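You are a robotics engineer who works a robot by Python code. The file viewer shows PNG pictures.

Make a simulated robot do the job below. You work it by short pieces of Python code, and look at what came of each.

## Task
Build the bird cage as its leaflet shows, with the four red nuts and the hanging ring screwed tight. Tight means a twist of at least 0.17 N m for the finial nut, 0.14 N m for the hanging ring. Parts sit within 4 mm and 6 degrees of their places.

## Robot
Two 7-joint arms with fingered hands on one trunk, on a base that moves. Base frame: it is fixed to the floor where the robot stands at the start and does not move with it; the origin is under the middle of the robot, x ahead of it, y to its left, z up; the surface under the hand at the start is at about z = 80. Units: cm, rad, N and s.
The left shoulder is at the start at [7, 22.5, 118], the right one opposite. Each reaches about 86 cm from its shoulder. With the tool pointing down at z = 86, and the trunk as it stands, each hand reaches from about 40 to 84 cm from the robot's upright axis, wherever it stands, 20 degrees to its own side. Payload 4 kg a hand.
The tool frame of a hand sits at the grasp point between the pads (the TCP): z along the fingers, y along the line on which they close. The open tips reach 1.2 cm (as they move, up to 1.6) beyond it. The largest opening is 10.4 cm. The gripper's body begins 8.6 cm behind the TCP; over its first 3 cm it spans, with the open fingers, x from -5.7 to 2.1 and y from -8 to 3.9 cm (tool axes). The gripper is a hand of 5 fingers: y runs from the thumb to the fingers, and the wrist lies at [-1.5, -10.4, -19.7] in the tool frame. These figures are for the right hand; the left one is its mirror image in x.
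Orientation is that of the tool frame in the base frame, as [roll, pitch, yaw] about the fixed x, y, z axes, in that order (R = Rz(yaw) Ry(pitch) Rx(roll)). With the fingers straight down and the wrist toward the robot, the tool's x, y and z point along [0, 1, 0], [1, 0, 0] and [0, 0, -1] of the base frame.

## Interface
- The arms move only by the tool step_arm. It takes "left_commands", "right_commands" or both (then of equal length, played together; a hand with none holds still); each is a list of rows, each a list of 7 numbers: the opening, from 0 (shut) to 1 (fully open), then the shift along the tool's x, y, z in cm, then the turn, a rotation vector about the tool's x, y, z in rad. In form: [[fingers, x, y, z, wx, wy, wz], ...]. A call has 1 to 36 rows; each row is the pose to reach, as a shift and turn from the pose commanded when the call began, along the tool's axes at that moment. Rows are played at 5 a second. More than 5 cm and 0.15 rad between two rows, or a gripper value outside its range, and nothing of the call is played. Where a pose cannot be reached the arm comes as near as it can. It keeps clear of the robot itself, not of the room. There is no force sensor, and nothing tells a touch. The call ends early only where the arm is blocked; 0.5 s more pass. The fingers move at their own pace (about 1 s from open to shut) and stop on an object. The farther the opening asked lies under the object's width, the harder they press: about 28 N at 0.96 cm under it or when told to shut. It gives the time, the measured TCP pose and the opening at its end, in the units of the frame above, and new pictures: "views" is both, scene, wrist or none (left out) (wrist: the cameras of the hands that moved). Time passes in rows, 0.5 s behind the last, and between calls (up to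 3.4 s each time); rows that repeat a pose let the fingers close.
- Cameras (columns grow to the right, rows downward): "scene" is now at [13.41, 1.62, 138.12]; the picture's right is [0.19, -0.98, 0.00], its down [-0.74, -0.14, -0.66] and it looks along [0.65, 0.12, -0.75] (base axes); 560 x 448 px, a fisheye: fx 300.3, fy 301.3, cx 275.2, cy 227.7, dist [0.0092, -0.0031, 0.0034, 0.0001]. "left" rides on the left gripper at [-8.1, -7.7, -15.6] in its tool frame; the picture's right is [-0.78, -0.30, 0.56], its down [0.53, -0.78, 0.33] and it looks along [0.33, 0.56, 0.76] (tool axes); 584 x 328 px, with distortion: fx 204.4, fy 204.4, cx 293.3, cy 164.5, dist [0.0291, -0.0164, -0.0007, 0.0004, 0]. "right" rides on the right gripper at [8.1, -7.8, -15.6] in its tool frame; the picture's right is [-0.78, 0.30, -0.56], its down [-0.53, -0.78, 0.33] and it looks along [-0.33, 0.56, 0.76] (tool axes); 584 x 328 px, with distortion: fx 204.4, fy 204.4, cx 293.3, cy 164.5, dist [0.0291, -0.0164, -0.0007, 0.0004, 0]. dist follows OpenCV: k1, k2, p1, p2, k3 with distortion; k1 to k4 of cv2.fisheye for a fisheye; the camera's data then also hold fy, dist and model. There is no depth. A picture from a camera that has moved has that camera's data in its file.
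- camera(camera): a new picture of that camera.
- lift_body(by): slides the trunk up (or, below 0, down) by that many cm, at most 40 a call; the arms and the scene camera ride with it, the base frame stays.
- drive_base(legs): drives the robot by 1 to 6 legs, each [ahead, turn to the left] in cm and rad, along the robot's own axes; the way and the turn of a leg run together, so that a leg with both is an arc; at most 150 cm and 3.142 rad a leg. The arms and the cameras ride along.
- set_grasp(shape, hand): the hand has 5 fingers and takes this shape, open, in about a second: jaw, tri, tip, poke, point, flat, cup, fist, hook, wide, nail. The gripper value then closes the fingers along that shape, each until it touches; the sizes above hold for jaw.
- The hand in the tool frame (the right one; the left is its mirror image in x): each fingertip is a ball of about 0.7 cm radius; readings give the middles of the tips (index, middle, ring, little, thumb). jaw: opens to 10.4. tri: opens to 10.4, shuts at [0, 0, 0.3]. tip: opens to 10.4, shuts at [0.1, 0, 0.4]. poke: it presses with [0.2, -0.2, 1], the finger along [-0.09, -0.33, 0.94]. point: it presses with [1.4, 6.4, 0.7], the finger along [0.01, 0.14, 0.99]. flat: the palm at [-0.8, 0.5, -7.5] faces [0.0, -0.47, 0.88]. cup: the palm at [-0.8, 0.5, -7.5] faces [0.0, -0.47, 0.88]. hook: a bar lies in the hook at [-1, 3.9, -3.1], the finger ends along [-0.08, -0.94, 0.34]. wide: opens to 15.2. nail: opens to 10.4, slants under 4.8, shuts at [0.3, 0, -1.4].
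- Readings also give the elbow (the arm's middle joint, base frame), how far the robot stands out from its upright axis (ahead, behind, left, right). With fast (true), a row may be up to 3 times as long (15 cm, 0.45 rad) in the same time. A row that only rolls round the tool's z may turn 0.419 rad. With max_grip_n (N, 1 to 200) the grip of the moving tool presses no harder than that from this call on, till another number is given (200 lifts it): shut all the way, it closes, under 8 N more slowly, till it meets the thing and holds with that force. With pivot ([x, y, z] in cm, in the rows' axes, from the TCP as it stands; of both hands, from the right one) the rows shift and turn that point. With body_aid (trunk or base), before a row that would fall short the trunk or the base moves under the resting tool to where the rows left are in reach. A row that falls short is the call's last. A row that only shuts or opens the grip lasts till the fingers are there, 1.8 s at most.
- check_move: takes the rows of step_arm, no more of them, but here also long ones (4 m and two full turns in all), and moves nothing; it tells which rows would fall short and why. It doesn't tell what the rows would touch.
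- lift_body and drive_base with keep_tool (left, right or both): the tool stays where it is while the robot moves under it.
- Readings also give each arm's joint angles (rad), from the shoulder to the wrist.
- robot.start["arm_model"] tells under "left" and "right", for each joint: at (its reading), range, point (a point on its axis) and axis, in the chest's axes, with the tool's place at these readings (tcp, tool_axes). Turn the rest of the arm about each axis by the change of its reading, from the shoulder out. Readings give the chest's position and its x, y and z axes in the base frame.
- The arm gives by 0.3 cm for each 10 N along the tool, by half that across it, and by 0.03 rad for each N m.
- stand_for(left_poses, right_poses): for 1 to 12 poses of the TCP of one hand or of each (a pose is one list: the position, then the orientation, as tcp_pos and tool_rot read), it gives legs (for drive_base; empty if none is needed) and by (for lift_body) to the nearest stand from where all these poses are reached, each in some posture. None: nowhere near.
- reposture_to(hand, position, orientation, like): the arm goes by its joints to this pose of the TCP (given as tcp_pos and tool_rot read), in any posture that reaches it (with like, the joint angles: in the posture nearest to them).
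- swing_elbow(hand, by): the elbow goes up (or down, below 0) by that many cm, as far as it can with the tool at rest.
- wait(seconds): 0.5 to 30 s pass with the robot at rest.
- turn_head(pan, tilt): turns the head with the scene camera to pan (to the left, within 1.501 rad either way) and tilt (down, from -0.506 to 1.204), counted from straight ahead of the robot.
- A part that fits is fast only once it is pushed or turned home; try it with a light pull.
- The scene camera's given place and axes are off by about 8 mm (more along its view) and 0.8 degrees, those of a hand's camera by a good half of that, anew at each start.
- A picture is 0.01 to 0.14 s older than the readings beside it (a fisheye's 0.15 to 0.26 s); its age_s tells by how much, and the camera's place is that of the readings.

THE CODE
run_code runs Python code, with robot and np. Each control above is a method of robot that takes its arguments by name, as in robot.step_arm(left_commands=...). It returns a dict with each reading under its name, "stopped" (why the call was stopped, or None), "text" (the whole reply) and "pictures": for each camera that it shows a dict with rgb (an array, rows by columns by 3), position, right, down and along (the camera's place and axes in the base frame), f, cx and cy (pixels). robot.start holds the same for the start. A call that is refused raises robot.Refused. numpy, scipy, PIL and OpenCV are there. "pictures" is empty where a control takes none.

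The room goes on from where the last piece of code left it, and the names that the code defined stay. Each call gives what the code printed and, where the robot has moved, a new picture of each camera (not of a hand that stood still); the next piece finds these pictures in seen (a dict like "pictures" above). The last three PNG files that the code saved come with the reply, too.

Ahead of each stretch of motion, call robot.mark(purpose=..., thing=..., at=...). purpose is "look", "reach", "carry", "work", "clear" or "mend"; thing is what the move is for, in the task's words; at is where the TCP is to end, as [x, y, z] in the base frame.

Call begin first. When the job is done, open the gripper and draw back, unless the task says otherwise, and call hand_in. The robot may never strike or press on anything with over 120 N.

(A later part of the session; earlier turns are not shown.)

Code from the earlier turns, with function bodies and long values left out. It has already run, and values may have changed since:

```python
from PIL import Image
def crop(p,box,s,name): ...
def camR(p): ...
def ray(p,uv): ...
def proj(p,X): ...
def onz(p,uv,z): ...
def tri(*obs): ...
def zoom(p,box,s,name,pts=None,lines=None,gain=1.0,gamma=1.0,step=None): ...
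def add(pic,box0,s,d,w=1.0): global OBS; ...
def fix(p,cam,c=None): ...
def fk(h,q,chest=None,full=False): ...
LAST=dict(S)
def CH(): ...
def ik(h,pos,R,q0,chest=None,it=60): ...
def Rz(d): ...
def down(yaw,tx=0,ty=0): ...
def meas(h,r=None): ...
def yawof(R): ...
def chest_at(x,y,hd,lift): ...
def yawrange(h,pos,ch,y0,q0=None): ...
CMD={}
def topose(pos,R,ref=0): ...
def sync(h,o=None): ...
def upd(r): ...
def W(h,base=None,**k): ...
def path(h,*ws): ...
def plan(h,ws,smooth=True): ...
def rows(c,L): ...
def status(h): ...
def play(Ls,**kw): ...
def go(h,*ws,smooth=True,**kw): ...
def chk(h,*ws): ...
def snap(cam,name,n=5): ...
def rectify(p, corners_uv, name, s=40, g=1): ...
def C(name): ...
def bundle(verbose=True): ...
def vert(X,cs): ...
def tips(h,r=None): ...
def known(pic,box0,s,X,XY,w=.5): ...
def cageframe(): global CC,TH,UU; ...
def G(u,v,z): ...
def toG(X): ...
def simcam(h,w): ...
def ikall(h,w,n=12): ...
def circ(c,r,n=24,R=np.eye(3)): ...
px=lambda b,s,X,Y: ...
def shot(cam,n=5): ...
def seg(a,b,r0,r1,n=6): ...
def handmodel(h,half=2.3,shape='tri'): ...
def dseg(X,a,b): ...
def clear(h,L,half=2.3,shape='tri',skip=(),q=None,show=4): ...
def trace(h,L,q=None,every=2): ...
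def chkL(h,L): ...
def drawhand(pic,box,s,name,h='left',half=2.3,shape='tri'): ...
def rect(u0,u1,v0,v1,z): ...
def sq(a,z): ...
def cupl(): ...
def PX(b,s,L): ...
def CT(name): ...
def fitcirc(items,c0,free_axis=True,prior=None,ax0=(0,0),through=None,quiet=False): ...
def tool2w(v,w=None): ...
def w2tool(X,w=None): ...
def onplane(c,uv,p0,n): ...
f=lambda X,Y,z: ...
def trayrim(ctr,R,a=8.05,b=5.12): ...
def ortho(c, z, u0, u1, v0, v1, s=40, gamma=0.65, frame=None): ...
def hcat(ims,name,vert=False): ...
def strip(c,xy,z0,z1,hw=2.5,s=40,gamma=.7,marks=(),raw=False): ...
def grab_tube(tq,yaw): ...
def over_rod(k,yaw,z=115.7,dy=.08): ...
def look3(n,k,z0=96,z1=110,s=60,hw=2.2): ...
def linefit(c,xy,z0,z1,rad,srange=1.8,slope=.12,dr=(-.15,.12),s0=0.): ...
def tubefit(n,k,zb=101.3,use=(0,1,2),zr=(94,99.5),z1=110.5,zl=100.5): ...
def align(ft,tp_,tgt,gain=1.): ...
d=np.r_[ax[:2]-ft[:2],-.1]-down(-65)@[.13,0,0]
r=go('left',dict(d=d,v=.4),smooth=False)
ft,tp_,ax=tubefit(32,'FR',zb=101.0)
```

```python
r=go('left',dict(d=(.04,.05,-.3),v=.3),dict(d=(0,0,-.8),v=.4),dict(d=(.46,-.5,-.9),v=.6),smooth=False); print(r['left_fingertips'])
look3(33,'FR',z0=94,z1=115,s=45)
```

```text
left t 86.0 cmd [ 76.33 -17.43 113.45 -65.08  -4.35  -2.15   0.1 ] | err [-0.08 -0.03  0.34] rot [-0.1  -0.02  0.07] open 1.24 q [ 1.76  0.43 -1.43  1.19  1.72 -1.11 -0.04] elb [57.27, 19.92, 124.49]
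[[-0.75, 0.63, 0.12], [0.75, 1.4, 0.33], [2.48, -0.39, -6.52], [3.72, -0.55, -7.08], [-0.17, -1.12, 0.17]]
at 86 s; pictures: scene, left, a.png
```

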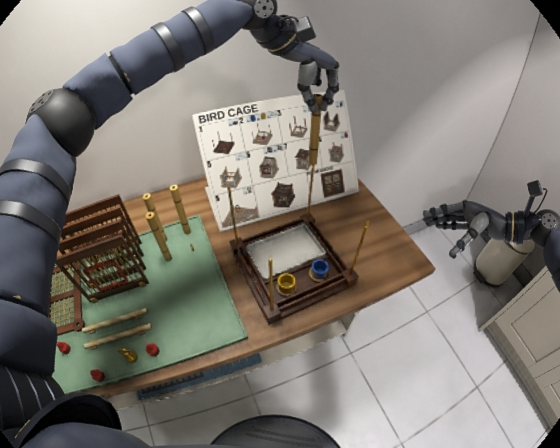

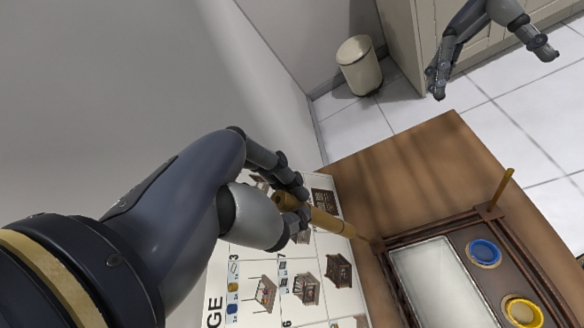

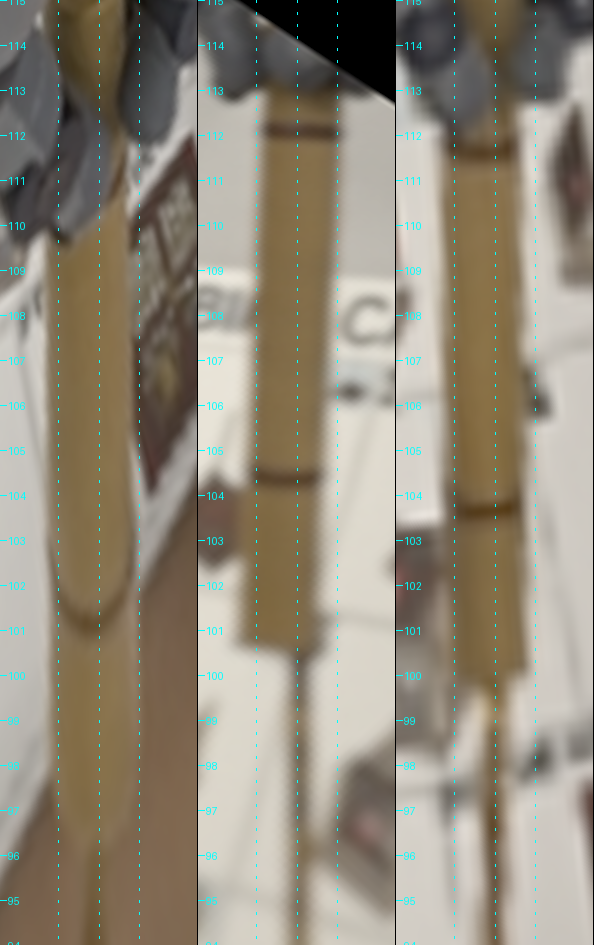

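```python
ims=[]
for n in('l32','l33'):
    zoom(CT(n),(255,165,335,245),9,'a.png',gamma=.65); ims.append(Image.open('a.png').copy())
hcat(ims,'b.png')
ims=[]
for n in('sc32','sc33'):
    zoom(C(n),(295,70,345,125),14,'a.png',gamma=.55); ims.append(Image.open('a.png').copy())
hcat(ims,'c.png')
ft,tp_,ax=tubefit(33,'FR',zb=100.6,z1=109.5)
```

```text
left tube [-0.12 -0.01  0.97] rod [-0.08  0.    0.24] n [-0.42 -0.91  0.  ]
right tube [-0.42  0.05  0.87] rod [0.06 0.   0.22] n [ 0.78 -0.62  0.  ]
scene tube [-0.17 -0.01  0.91] rod [-0.02  0.    0.22] n [-0.26 -0.97  0.  ]
z 100.6 offset from rod [-0.45  0.25] res [-0.01 -0.    0.01]
z 113.10106843494646 offset from rod [0.22 0.2 ] res [-0.07 -0.01  0.07]
top in tool [0.51 0.06 0.34] foot in tool [ 0.39 -1.21 12.79]
at 86 s; pictures: b.png, c.png, a.png
```

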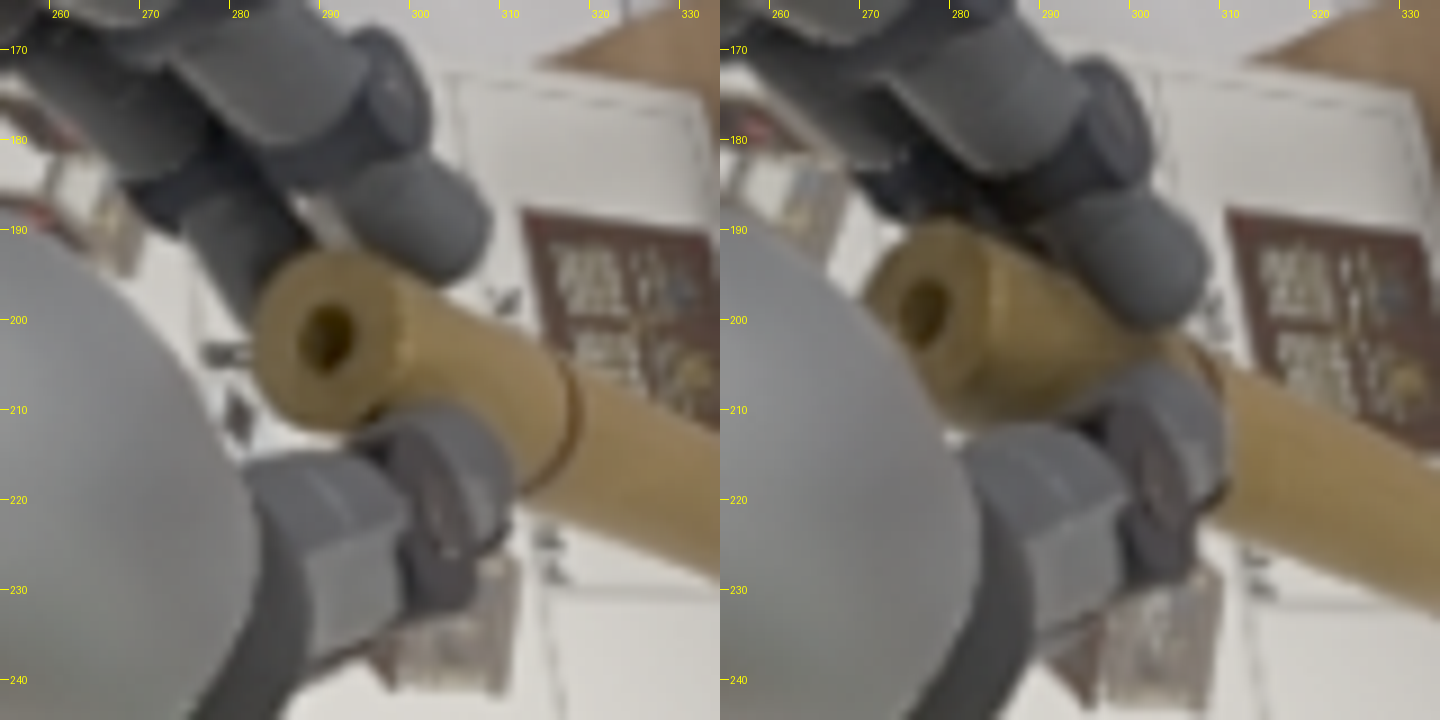

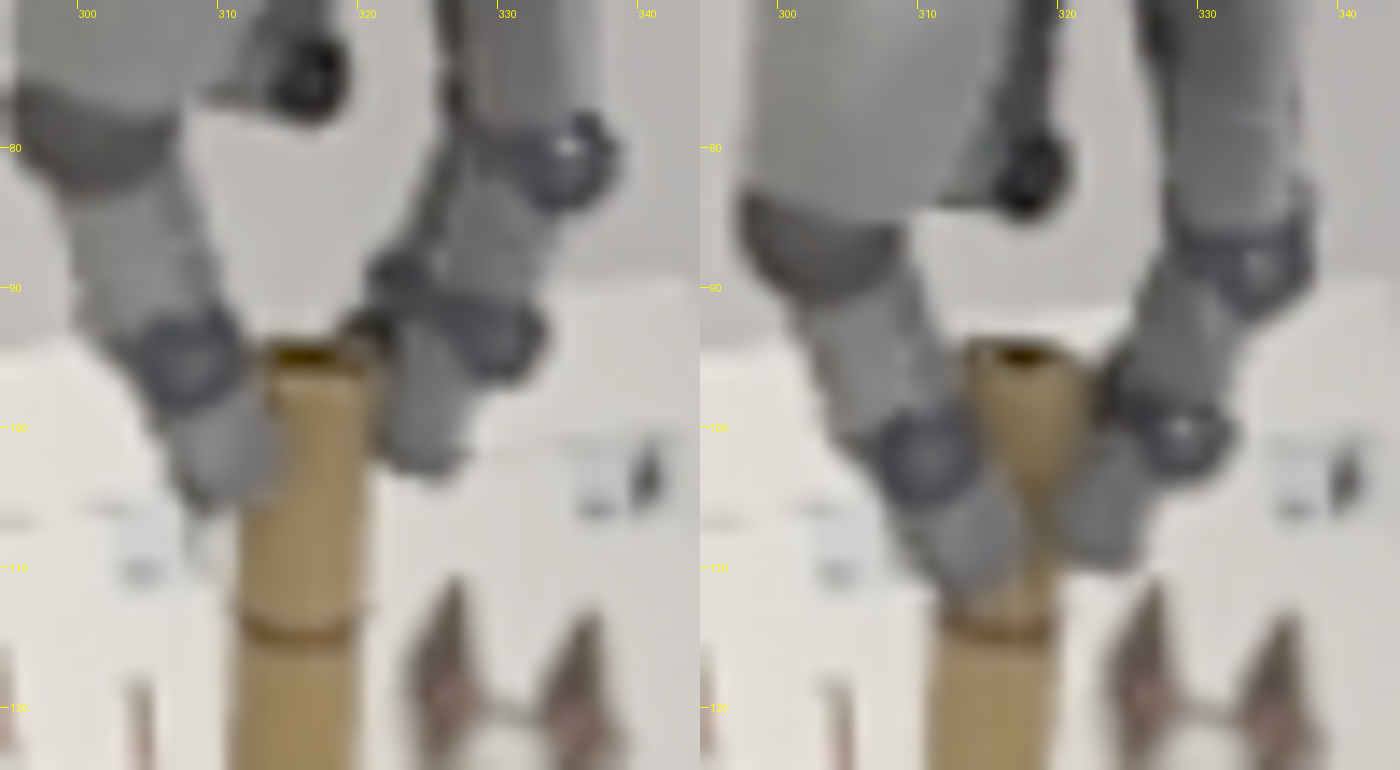

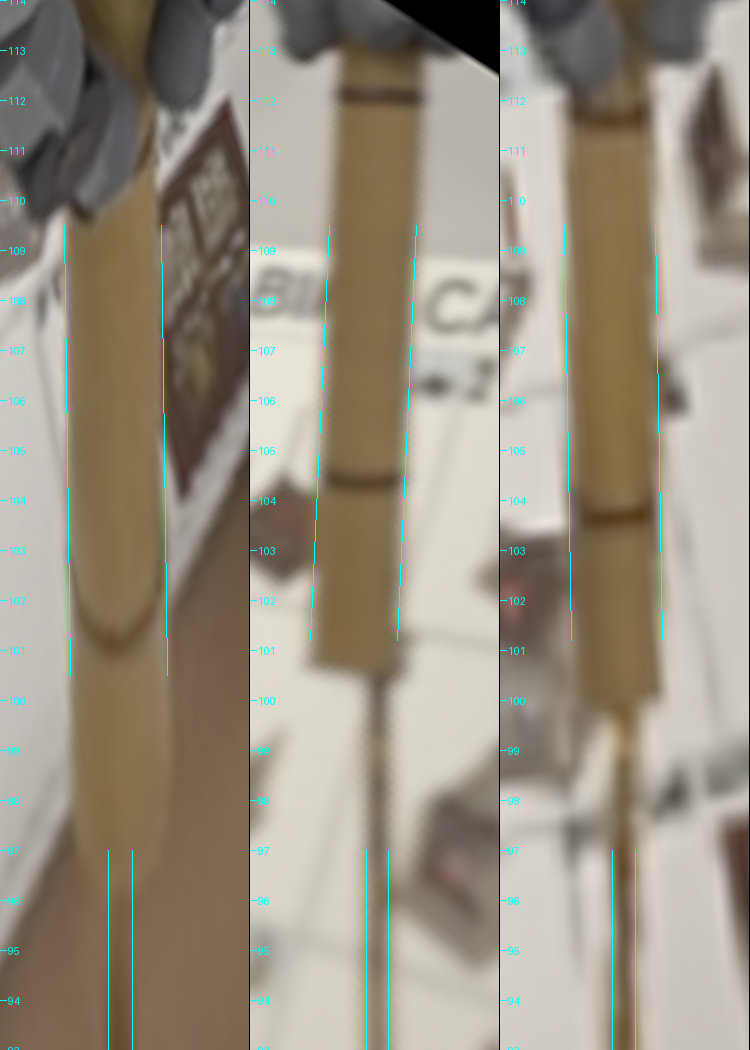

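```python
robot.mark(purpose='mend',thing='bamboo tube 1',at=[76.3,-17.5,114.2])
r=go('left',dict(d=(0,0,.22),v=.3),dict(o=.13),smooth=False,max_grip_n=10); print(r['left_fingertips'])
look3(34,'FR'); ft,tp_,ax=tubefit(34,'FR',zb=100.6,z1=109.5)
zoom(CT('l34'),(255,165,335,245),9,'b.png',gamma=.65)
```

```text
left t 86.9 cmd [ 76.33 -17.43 113.67 -65.08  -4.35  -2.15   0.13] | err [-0.02 -0.13  0.07] rot [0.04 0.24 0.  ] open 1.48 q [ 1.76  0.43 -1.43  1.19  1.72 -1.11 -0.04] elb [57.7, 19.75, 124.61]
[[-0.81, 0.72, 0.31], [0.85, 1.5, 0.34], [2.48, -0.39, -6.52], [3.72, -0.55, -7.08], [-0.07, -1.3, 0.11]]
left tube [-0.1  -0.02  0.97] rod [-0.04  0.    0.24] n [-0.42 -0.91  0.  ]
right tube [-0.41  0.05  0.87] rod [0.06 0.   0.22] n [ 0.78 -0.62  0.  ]
scene tube [-0.16 -0.01  0.91] rod [-0.02  0.    0.22] n [-0.26 -0.97  0.  ]
z 100.6 offset from rod [-0.45  0.25] res [-0.01 -0.    0.01]
z 113.32106843494645 offset from rod [0.35 0.22] res [ 0.03  0.   -0.03]
top in tool [0.64 0.09 0.33] foot in tool [ 0.4  -1.23 13.01]
at 87 s; pictures: scene, a.png, b.png
```

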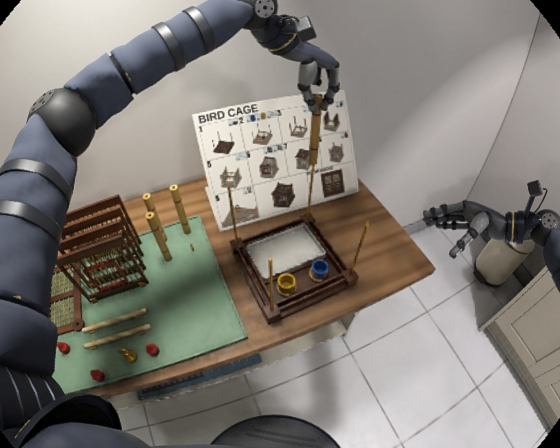

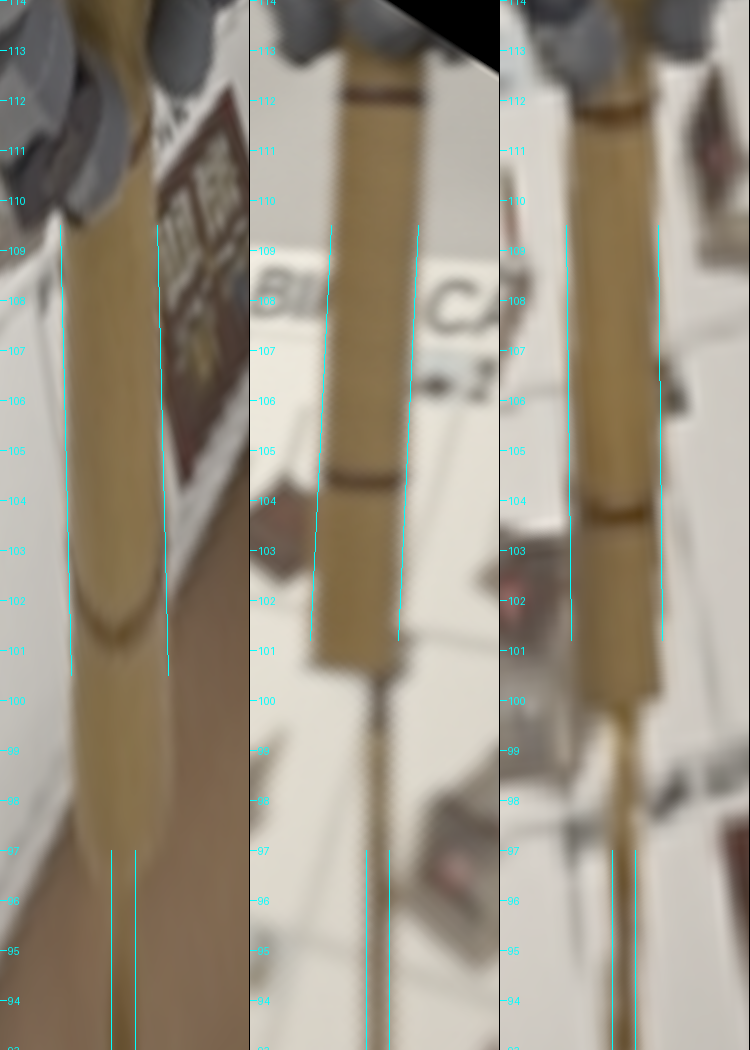

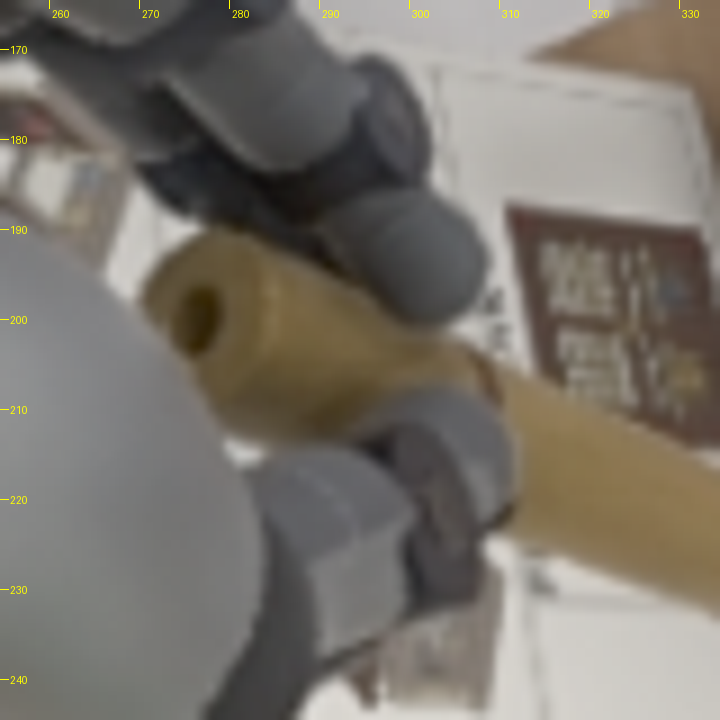

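```python
r=go('left',dict(d=(0.05,-.03,.3),v=.4),dict(d=(.4,-.22,0),v=.5),smooth=False,max_grip_n=3); print(r['left_fingertips'])
look3(35,'FR'); ft,tp_,ax=tubefit(35,'FR',zb=100.8,z1=109.5)
zoom(CT('l35'),(255,165,335,245),9,'b.png',gamma=.65)
```

```text
left t 87.8 cmd [ 76.78 -17.68 113.97 -65.08  -4.35  -2.15   0.13] | err [-0.05 -0.08  0.03] rot [0.14 0.28 0.05] open 1.47 q [ 1.76  0.41 -1.43  1.15  1.72 -1.12 -0.06] elb [57.31, 19.43, 124.43]
[[-0.81, 0.72, 0.31], [0.89, 1.46, 0.31], [2.48, -0.39, -6.52], [3.72, -0.55, -7.08], [-0.22, -1.16, 0.26]]
left tube [ 0.21 -0.04  0.91] rod [-0.02  0.    0.22] n [-0.41 -0.91  0.  ]
right tube [0.45 0.02 0.87] rod [ 0.06 -0.    0.22] n [ 0.78 -0.62  0.  ]
scene tube [ 0.07 -0.03  0.9 ] rod [-0.    0.    0.24] n [-0.26 -0.97  0.  ]
z 100.8 offset from rod [ 0.27 -0.24] res [-0.08 -0.01  0.09]
z 113.62106843494645 offset from rod [ 0.88 -0.  ] res [-0.07 -0.01  0.07]
top in tool [0.72 0.1  0.33] foot in tool [ 0.55 -0.9  13.13]
at 88 s; pictures: scene, left, a.png, b.png
```

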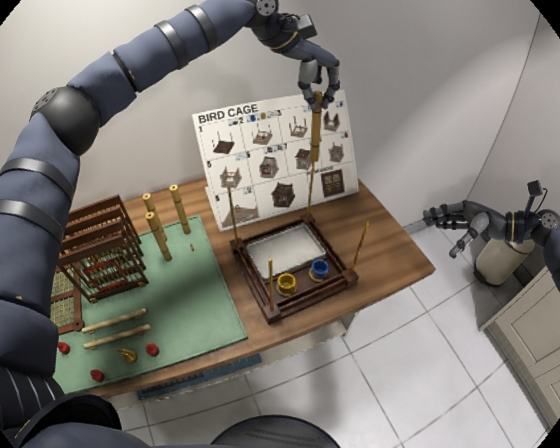

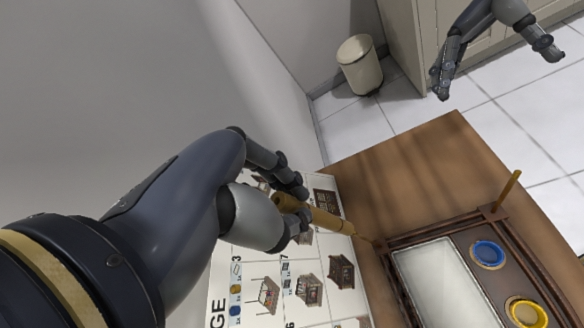

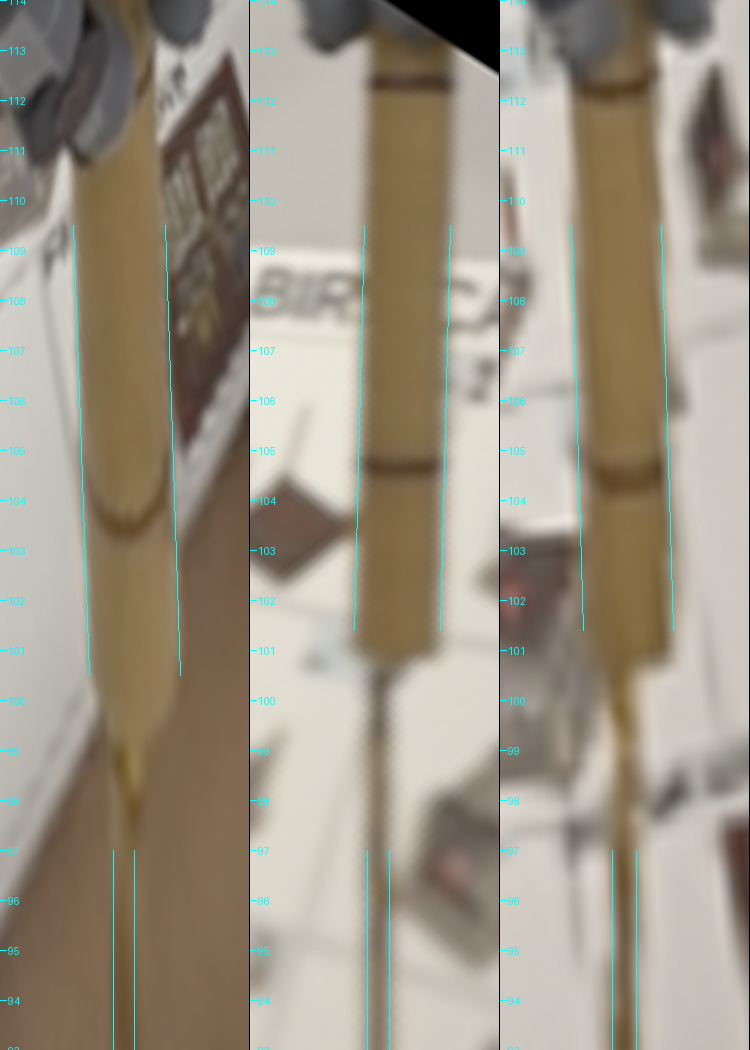

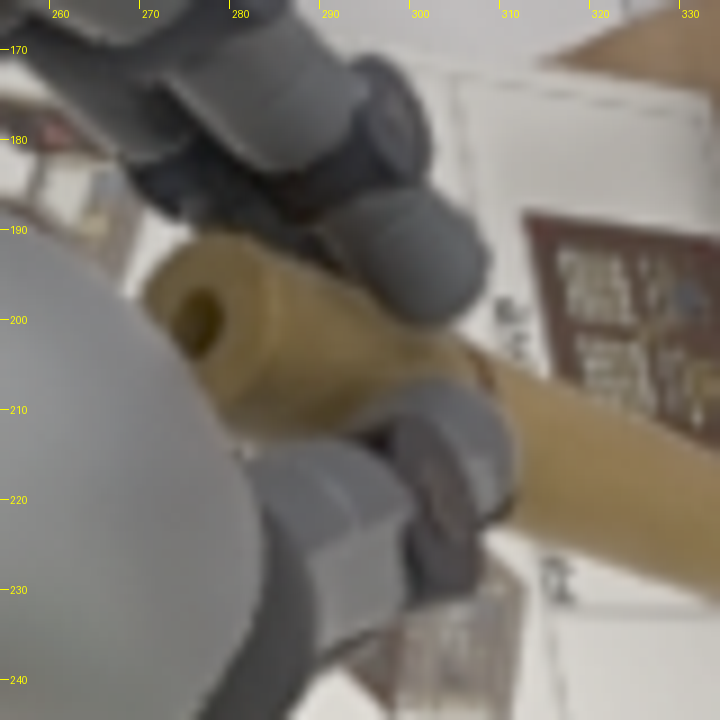

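```python
r=go('left',dict(d=(-.11,.17,0),v=.5),dict(d=(-.11,.17,-.05),v=.5),dict(d=(0,0,-.15),v=.5),dict(d=(0,0,-.5),v=.3),smooth=False); print(r['left_fingertips'])
look3(36,'FR'); ft,tp_,ax=tubefit(36,'FR',zb=100.5,z1=109.5)
zoom(CT('l36'),(255,165,335,245),9,'b.png',gamma=.65)
```

```text
left t 89.4 cmd [ 76.56 -17.34 113.27 -65.08  -4.35  -2.15   0.13] | err [0.03 0.05 0.09] rot [0.09 0.13 0.06] open 1.41 q [ 1.75  0.43 -1.43  1.19  1.71 -1.11 -0.05] elb [57.73, 19.84, 124.01]
[[-0.81, 0.72, 0.31], [0.84, 1.36, 0.3], [2.48, -0.39, -6.52], [3.72, -0.55, -7.08], [-0.1, -1.15, 0.17]]
left tube [-0.06 -0.04  0.98] rod [ 0.06 -0.    0.26] n [-0.43 -0.9   0.  ]
right tube [-0.71  0.09  0.87] rod [ 0.06 -0.    0.22] n [ 0.78 -0.62  0.  ]
scene tube [-0.21 -0.03  0.89] rod [-0.02 -0.    0.22] n [-0.26 -0.97  0.  ]
z 100.5 offset from rod [-0.76  0.37] res [ 0.02  0.   -0.02]
z 112.92106843494645 offset from rod [0.67 0.42] res [-0.02 -0.    0.03]
top in tool [0.76 0.04 0.33] foot in tool [-0.09 -1.47 12.71]
at 90 s; pictures: scene, left, a.png, b.png
```

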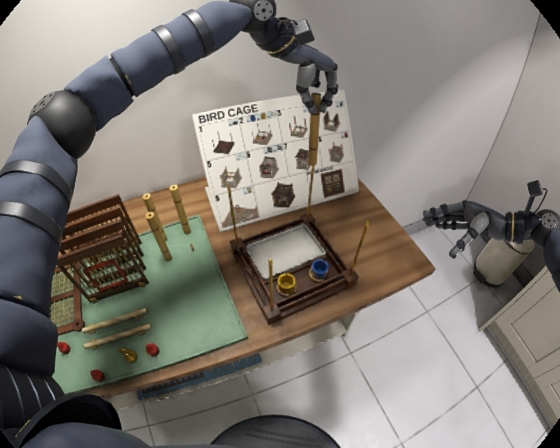

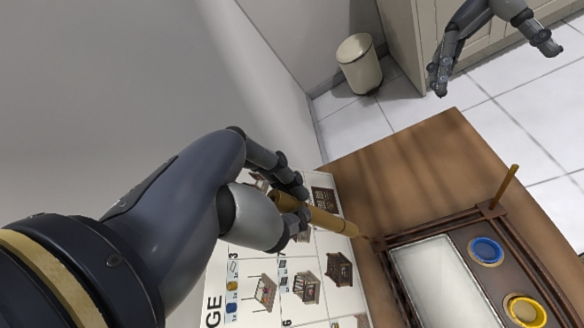

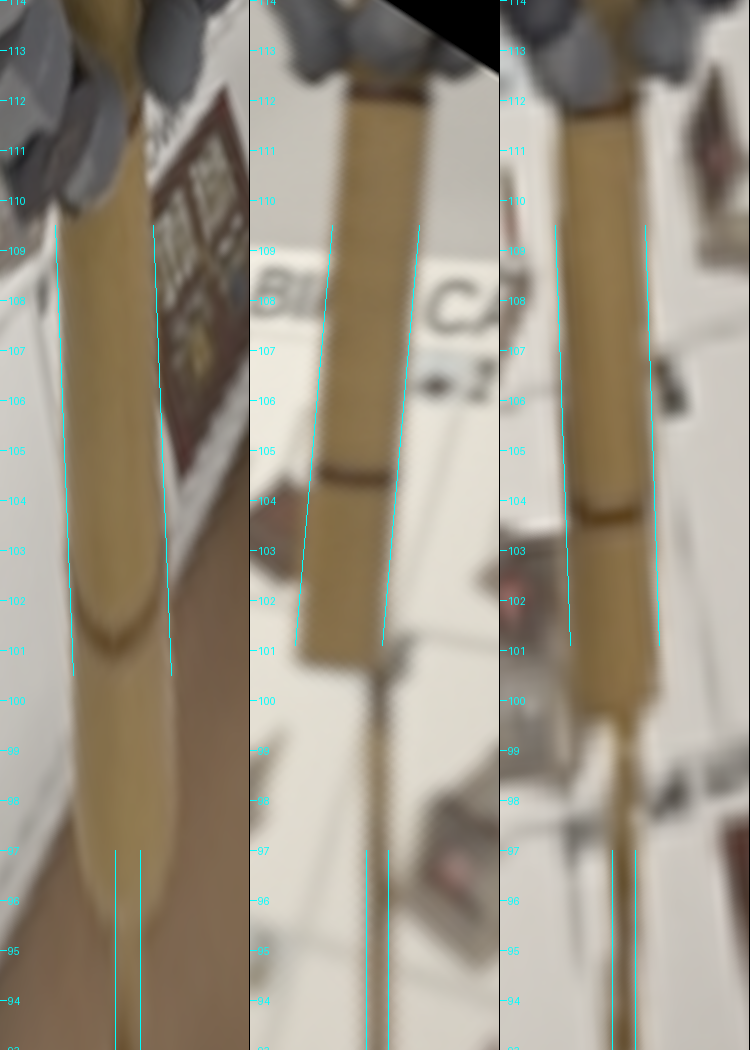

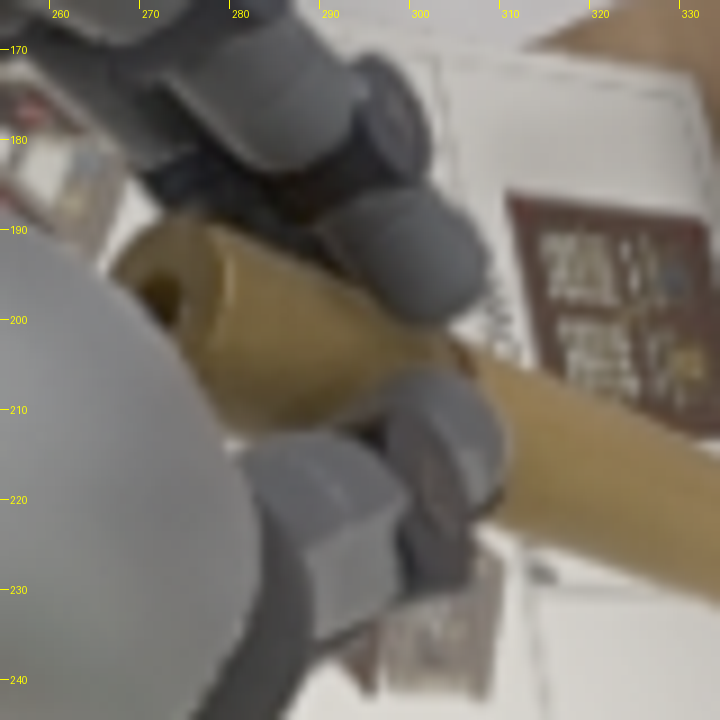

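```python
r=go('left',dict(d=(-.1,-.05,.45),v=.25),dict(d=(-.45,-.2,0),v=.2),dict(),dict(),dict(),smooth=True,max_grip_n=6); print(r['left_fingertips'])
look3(37,'FR'); ft,tp_,ax=tubefit(37,'FR',zb=100.8,z1=109.5)
zoom(CT('l37'),(255,165,335,245),9,'b.png',gamma=.65)
```

```text
left t 91.6 cmd [ 76.01 -17.59 113.72 -65.08  -4.35  -2.15   0.13] | err [ 0.07  0.04 -0.01] rot [0.04 0.24 0.  ] open 1.45 q [ 1.75  0.43 -1.43  1.2   1.71 -1.12 -0.03] elb [57.85, 19.89, 124.25]
[[-0.81, 0.72, 0.31], [0.84, 1.36, 0.3], [2.48, -0.39, -6.52], [3.72, -0.55, -7.08], [-0.22, -1.17, 0.08]]
left tube [ 0.4  -0.04  0.99] rod [0.1  0.   0.22] n [-0.4  -0.92  0.  ]
right tube [-0.58  0.06  0.88] rod [ 0.06 -0.    0.22] n [ 0.78 -0.62  0.  ]
scene tube [ 0.12 -0.03  0.94] rod [-0.02  0.    0.22] n [-0.26 -0.97  0.  ]
z 100.8 offset from rod [-0.84  0.02] res [-0.02 -0.    0.02]
z 113.37106843494645 offset from rod [0.18 0.16] res [-0.04 -0.    0.04]
top in tool [0.81 0.07 0.33] foot in tool [ 0.3  -1.19 12.87]
at 92 s; pictures: scene, left, a.png, b.png
```

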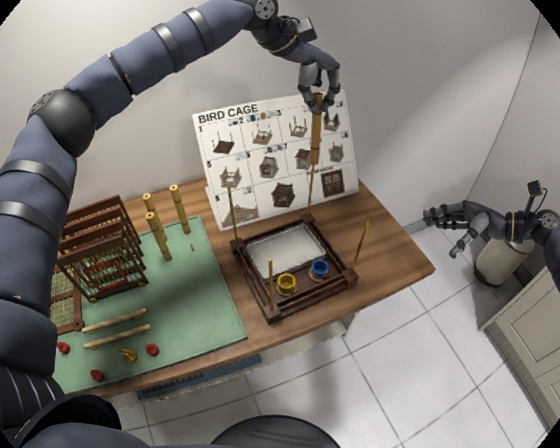

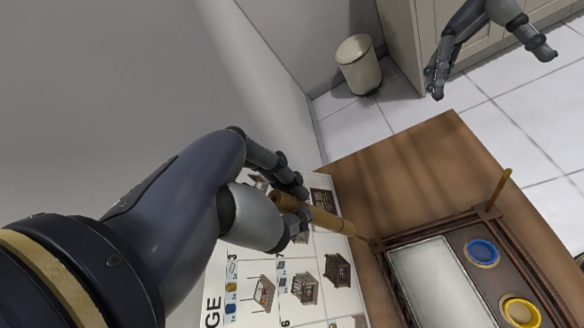

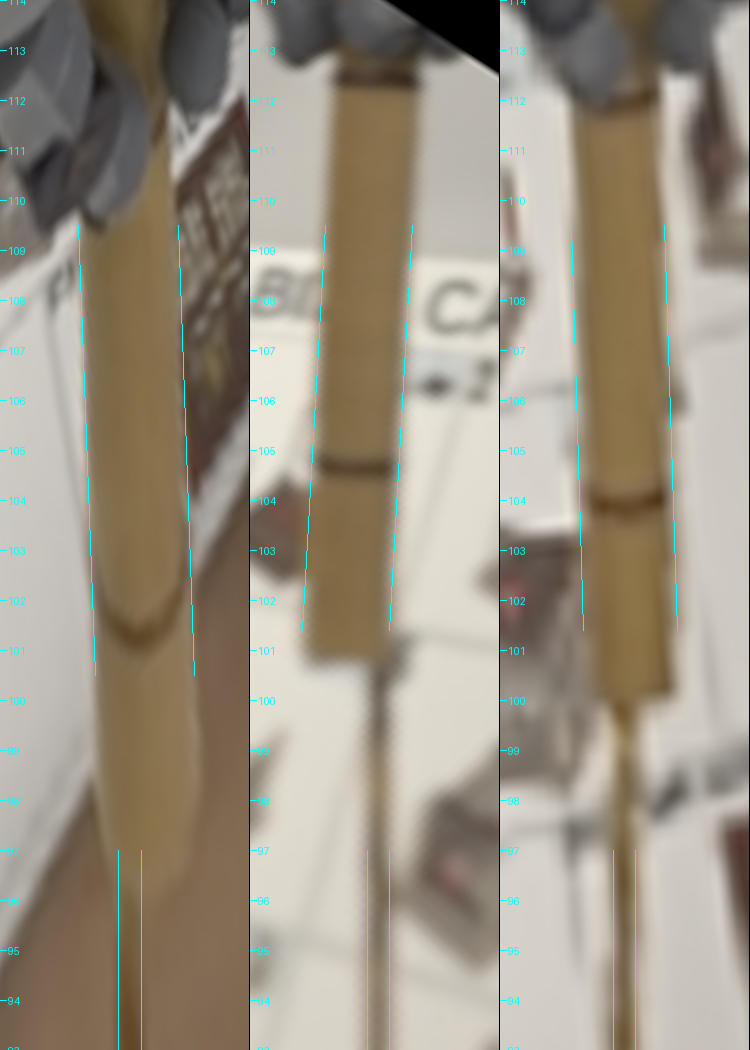

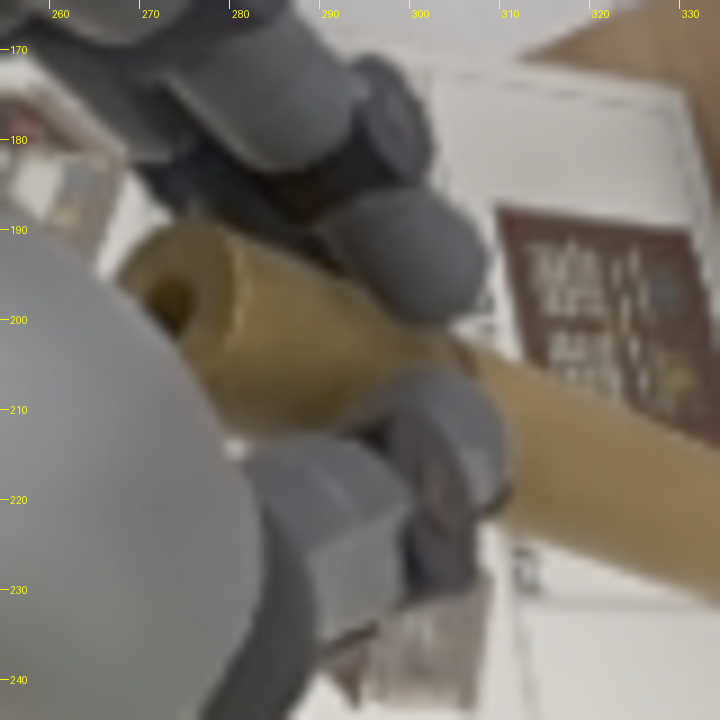

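```python
a=align(ft,tp_,[ax[0],ax[1],100.85]); print(a)
r=go('left',dict(v=.25,w=1.2,**a),dict()); print(r['left_fingertips'])
look3(38,'FR'); ft,tp_,ax=tubefit(38,'FR',zb=100.8,z1=109.5)
```

```text
{'p': array([ 75.81, -17.76, 113.75]), 'yaw': np.float64(-65.07977385055541), 'tx': np.float64(-5.735917322780152), 'ty': np.float64(2.314596465096621)}
left t 93.5 cmd [ 75.81 -17.76 113.75 -65.08  -5.74   2.31   0.13] | err [-0.09  0.02  0.12] rot [0.17 0.11 0.07] open 1.07 q [ 1.77  0.45 -1.45  1.28  1.63 -1.08  0.02] elb [57.86, 20.25, 124.63]
[[-0.91, 0.83, 0.41], [0.8, 1.34, 0.4], [2.45, -0.68, -5.87], [3.62, -0.72, -6.5], [-0.12, -1.39, 0.32]]
left tube [ 0.44 -0.03  0.96] rod [0.06 0.   0.26] n [-0.33 -0.94  0.  ]
right tube [-0.08  0.    0.88] rod [0.08 0.   0.24] n [ 0.79 -0.62  0.  ]
scene tube [ 0.37 -0.05  0.89] rod [-0.02  0.    0.22] n [-0.26 -0.97  0.  ]
z 100.8 offset from rod [-0.43 -0.29] res [ 0.04  0.   -0.04]
z 113.3978397819164 offset from rod [-0.09  0.15] res [-0.07 -0.    0.07]
top in tool [ 0.79 -0.11  0.37] foot in tool [-0.21 -1.12 12.9 ]
at 93 s; pictures: scene, left, a.png
```

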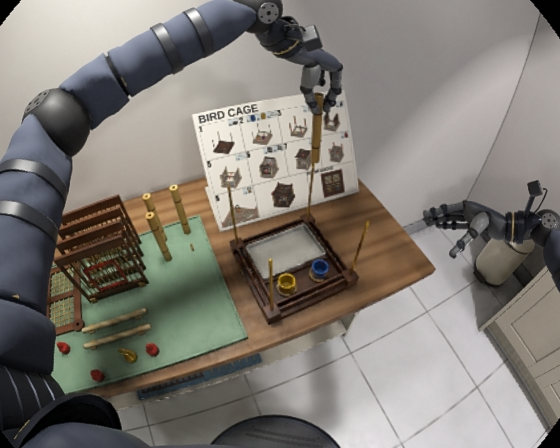

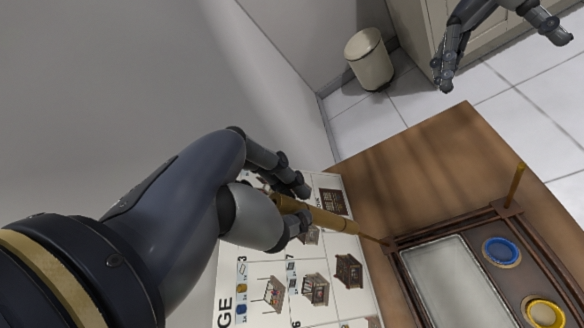

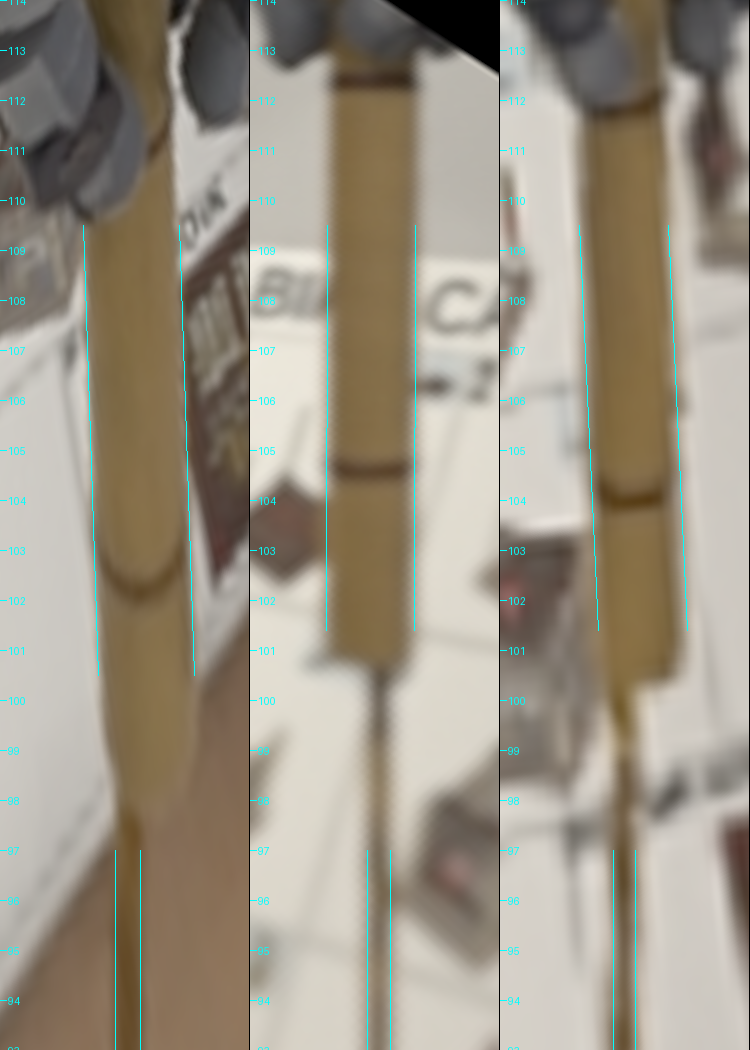

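```python
def servo(n,k,zb,tol=.06,it=3,z1=109.5):
    global ft,tp_,ax
    for i in range(it):
        e=ax[:2]-ft[:2]
        if np.linalg.norm(e)<tol: break
        r=go('left',dict(d=np.r_[e,0],v=.25),dict(),smooth=False); print(r['left_fingertips'])
        look3(n+i,k); ft,tp_,ax=tubefit(n+i,k,zb=zb,z1=z1)
servo(39,'FR',100.8,it=2)
```

```text
left t 94.8 cmd [ 76.23 -17.47 113.75 -65.08  -5.74   2.31   0.13] | err [-0.16  0.08  0.16] rot [0.05 0.24 0.12] open 0.87 q [ 1.76  0.45 -1.44  1.26  1.64 -1.08  0.  ] elb [57.86, 20.25, 124.63]
[[-0.77, 0.63, 0.33], [0.89, 1.28, 0.41], [2.51, -0.62, -6.04], [3.6, -0.68, -6.71], [-0.07, -1.27, 0.26]]
left tube [ 0.53 -0.07  0.97] rod [0.   0.   0.28] n [-0.36 -0.93  0.  ]
right tube [-0.16  0.02  0.88] rod [ 0.06 -0.    0.22] n [ 0.78 -0.62  0.  ]
scene tube [ 0.54 -0.09  0.94] rod [-0.02  0.    0.22] n [-0.26 -0.97  0.  ]
z 100.8 offset from rod [-0.63 -0.43] res [ 0.07  0.   -0.07]
z 113.3978397819164 offset from rod [0.35 0.39] res [-0.07 -0.    0.07]
top in tool [ 0.78 -0.07  0.38] foot in tool [-0.96 -0.99 12.88]
left t 96.2 cmd [ 76.86 -17.05 113.75 -65.08  -5.74   2.31   0.13] | err [-0.05  0.01 -0.07] rot [0.05 0.24 0.12] open 1.14 q [ 1.76  0.45 -1.44  1.24  1.64 -1.08 -0.02] elb [57.65, 20.78, 124.28]
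[[-0.93, 0.77, 0.39], [0.89, 1.28, 0.41], [2.42, -0.69, -5.67], [3.57, -0.86, -6.31], [0.01, -1.6, 0.37]]
left tube [ 0.5  -0.12  0.98] rod [ 0.04 -0.    0.24] n [-0.41 -0.91  0.  ]
right tube [-0.22  0.04  0.87] rod [0.06 0.   0.22] n [ 0.78 -0.62  0.  ]
scene tube [ 0.26 -0.1   0.93] rod [ 0.02 -0.    0.22] n [-0.26 -0.97  0.  ]
z 100.8 offset from rod [-0.59 -0.25] res [-0.06  0.    0.06]
z 113.3978397819164 offset from rod [0.99 0.87] res [ 0.07 -0.   -0.07]
top in tool [ 0.81 -0.11  0.37] foot in tool [-1.6  -1.01 12.86]
at 96 s; pictures: scene, left, a.png
```

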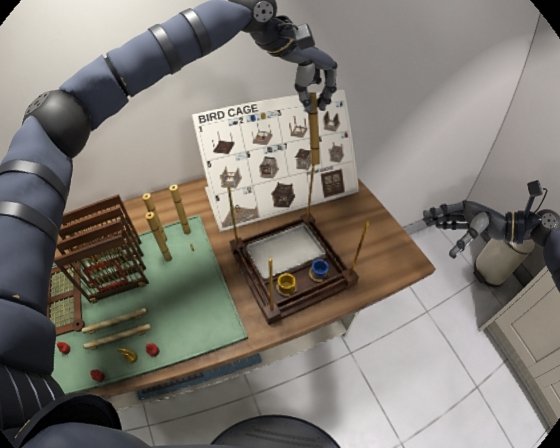

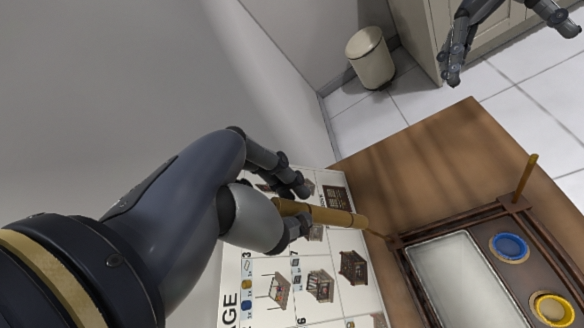

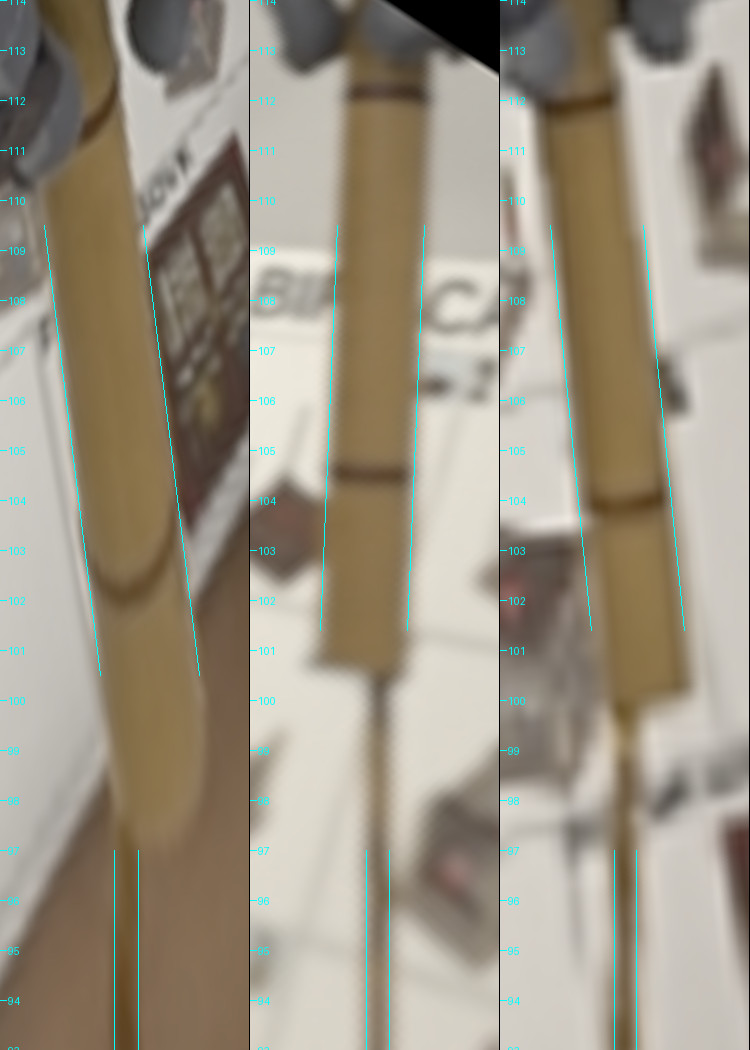

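```python
zoom(CT('l40'),(245,165,335,245),9,'b.png',gamma=.65)
for yw in(-40,-25,-10,5):
  for ty in(90,80):
    R=down(yw,0,ty); pos=np.r_[ax[:2],105.8]
    q=np.array(LAST['right_joint angles'])
    for t in np.linspace(0,1,6)[1:]:
        w_=CMD['right'][:6]*(1-t)+np.r_[pos,yw,0,ty]*t; q,e,er,mg=ik('right',w_[:3],down(*w_[3:6]),q,it=20)
    q2,e2,er2,mg2=ik('right',pos-[0,0,16],R,q)
    print(yw,ty,q,round(e,2),round(er,3),round(mg,2),'| low',q2,round(e2,2),round(er2,3),'wrist',toG(pos+R@[-1.5,-10.4,-19.7]))
```

```text
-40 90 [ 0.49 -0.03 -0.36  1.65 -2.77  0.55 -1.75] 0.0 0.0 0.09 | low [ 0.41  0.08 -0.55  1.29 -2.21  0.06 -2.23] 0.0 0.0 wrist [-12.74 -10.54 104.3 ]
-40 80 [ 0.61  0.11 -0.52  1.69 -2.85  0.72 -1.52] 0.3 0.022 0.01 | low [ 0.36 -0.04 -0.36  1.39 -2.58  0.35 -2.15] 0.0 0.0 wrist [-12.71 -10.52 107.74]
-25 90 [ 0.77  0.35 -0.77  1.5  -2.12  0.3  -1.82] 0.0 0.0 0.74 | low [ 1.02  0.39 -1.6   1.13 -1.85 -0.43 -1.67] 0.0 0.0 wrist [-11.71 -16.26 104.3 ]
-25 80 [ 0.87  0.39 -0.84  1.54 -2.27  0.45 -1.66] 0.0 0.0 0.59 | low [ 0.92  0.42 -1.33  1.24 -1.84 -0.1  -1.95] 0.0 0.0 wrist [-11.69 -16.23 107.74]
-10 90 [ 0.78  0.21 -0.53  1.26 -1.45  0.68 -2.64] 0.0 0.0 0.36 | low [ 0.65 -0.08 -0.08  0.82 -1.51  0.95 -2.99] 1.05 0.273 wrist [ -9.24 -21.52 104.3 ]
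-10 80 [ 0.9   0.32 -0.72  1.31 -1.53  0.64 -2.48] 0.0 0.0 0.52 | low [ 0.66  0.06 -0.37  0.96 -1.5   0.8  -2.99] 0.42 0.108 wrist [ -9.22 -21.49 107.74]
5 90 [ 0.93  0.09 -0.39  0.9  -1.31  1.08 -2.92] 0.0 0.0 0.08 | low [ 1.01 -0.07 -0.12  0.16 -1.35  1.25 -2.99] 2.5 0.568 wrist [ -5.49 -25.97 104.3 ]
5 80 [ 0.99  0.15 -0.52  0.96 -1.36  1.05 -2.87] 0.0 0.0 0.13 | low [ 0.99 -0.04 -0.2   0.31 -1.46  1.18 -2.99] 1.89 0.496 wrist [ -5.48 -25.93 107.74]
at 96 s; pictures: b.png
```

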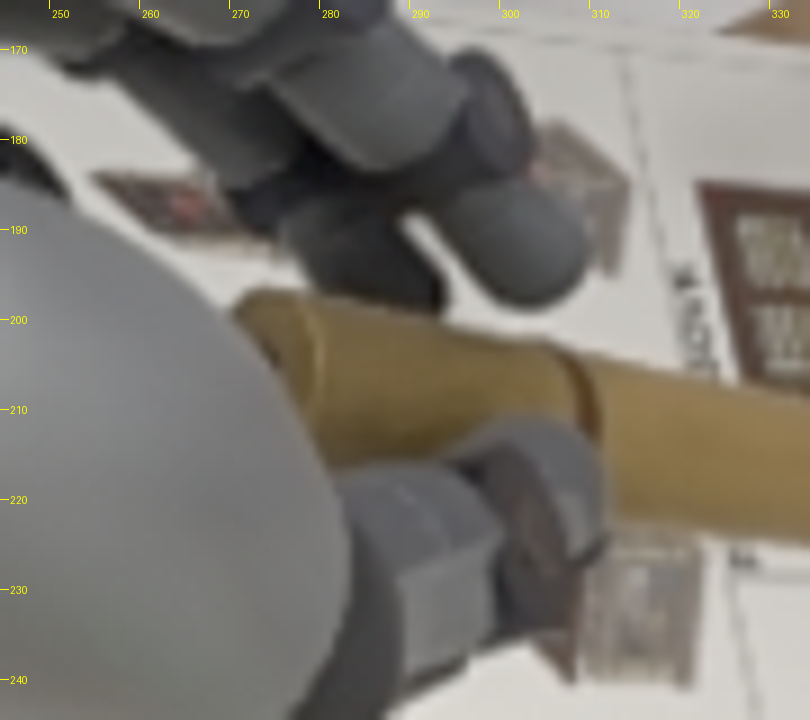

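```python
c=CT('l40'); bb=(245,165)
def plane(c,a,b): n=np.cross(ray(c,a),ray(c,b)); return n/np.linalg.norm(n)
n1=plane(c,px(bb,9,270,288),px(bb,9,800,391)); n2=plane(c,px(bb,9,310,468),px(bb,9,800,544))
N=(n1+n2)/np.linalg.norm(n1+n2); print('half angle',np.degrees(np.arccos(n1@n2))/2)
cr=C('r40'); x,nn=linefit(cr,ax,101.4,111.5,.9); print(x)
pa=np.r_[ax[:2],101.4]+nn*(x[0]-.06); pb=pa+[0,0,10]+nn*x[1]*10; N2=plane(cr,proj(cr,pa),proj(cr,pb))
for z in(100.6,113.4,115.7):
    s=np.linalg.solve([N[:2],N2[:2]],[N@c['position']-N[2]*z,N2@cr['position']-N2[2]*z]); print(z,s-ax[:2],w2tool(np.r_[s,z]))
zoom(CT('l40'),(245,165,335,245),9,'b.png',gamma=.55,pts=[tool2w(t) for t in LAST['left_fingertips']])
zoom(C('sc40'),(295,70,345,125),14,'c.png',gamma=.55)
zoom(C('r40'),(60,0,160,70),10,'a.png',gamma=.55)
```

```text
half angle 2.706478587205133
[-0.23  0.04  0.87]
100.6 [-0.74 -0.41] [-1.82 -0.95 13.06]
113.4 [1.01 0.87] [ 0.83 -0.1   0.37]
115.7 [1.33 1.1 ] [ 1.3   0.05 -1.91]
at 96 s; pictures: b.png, c.png, a.png
```

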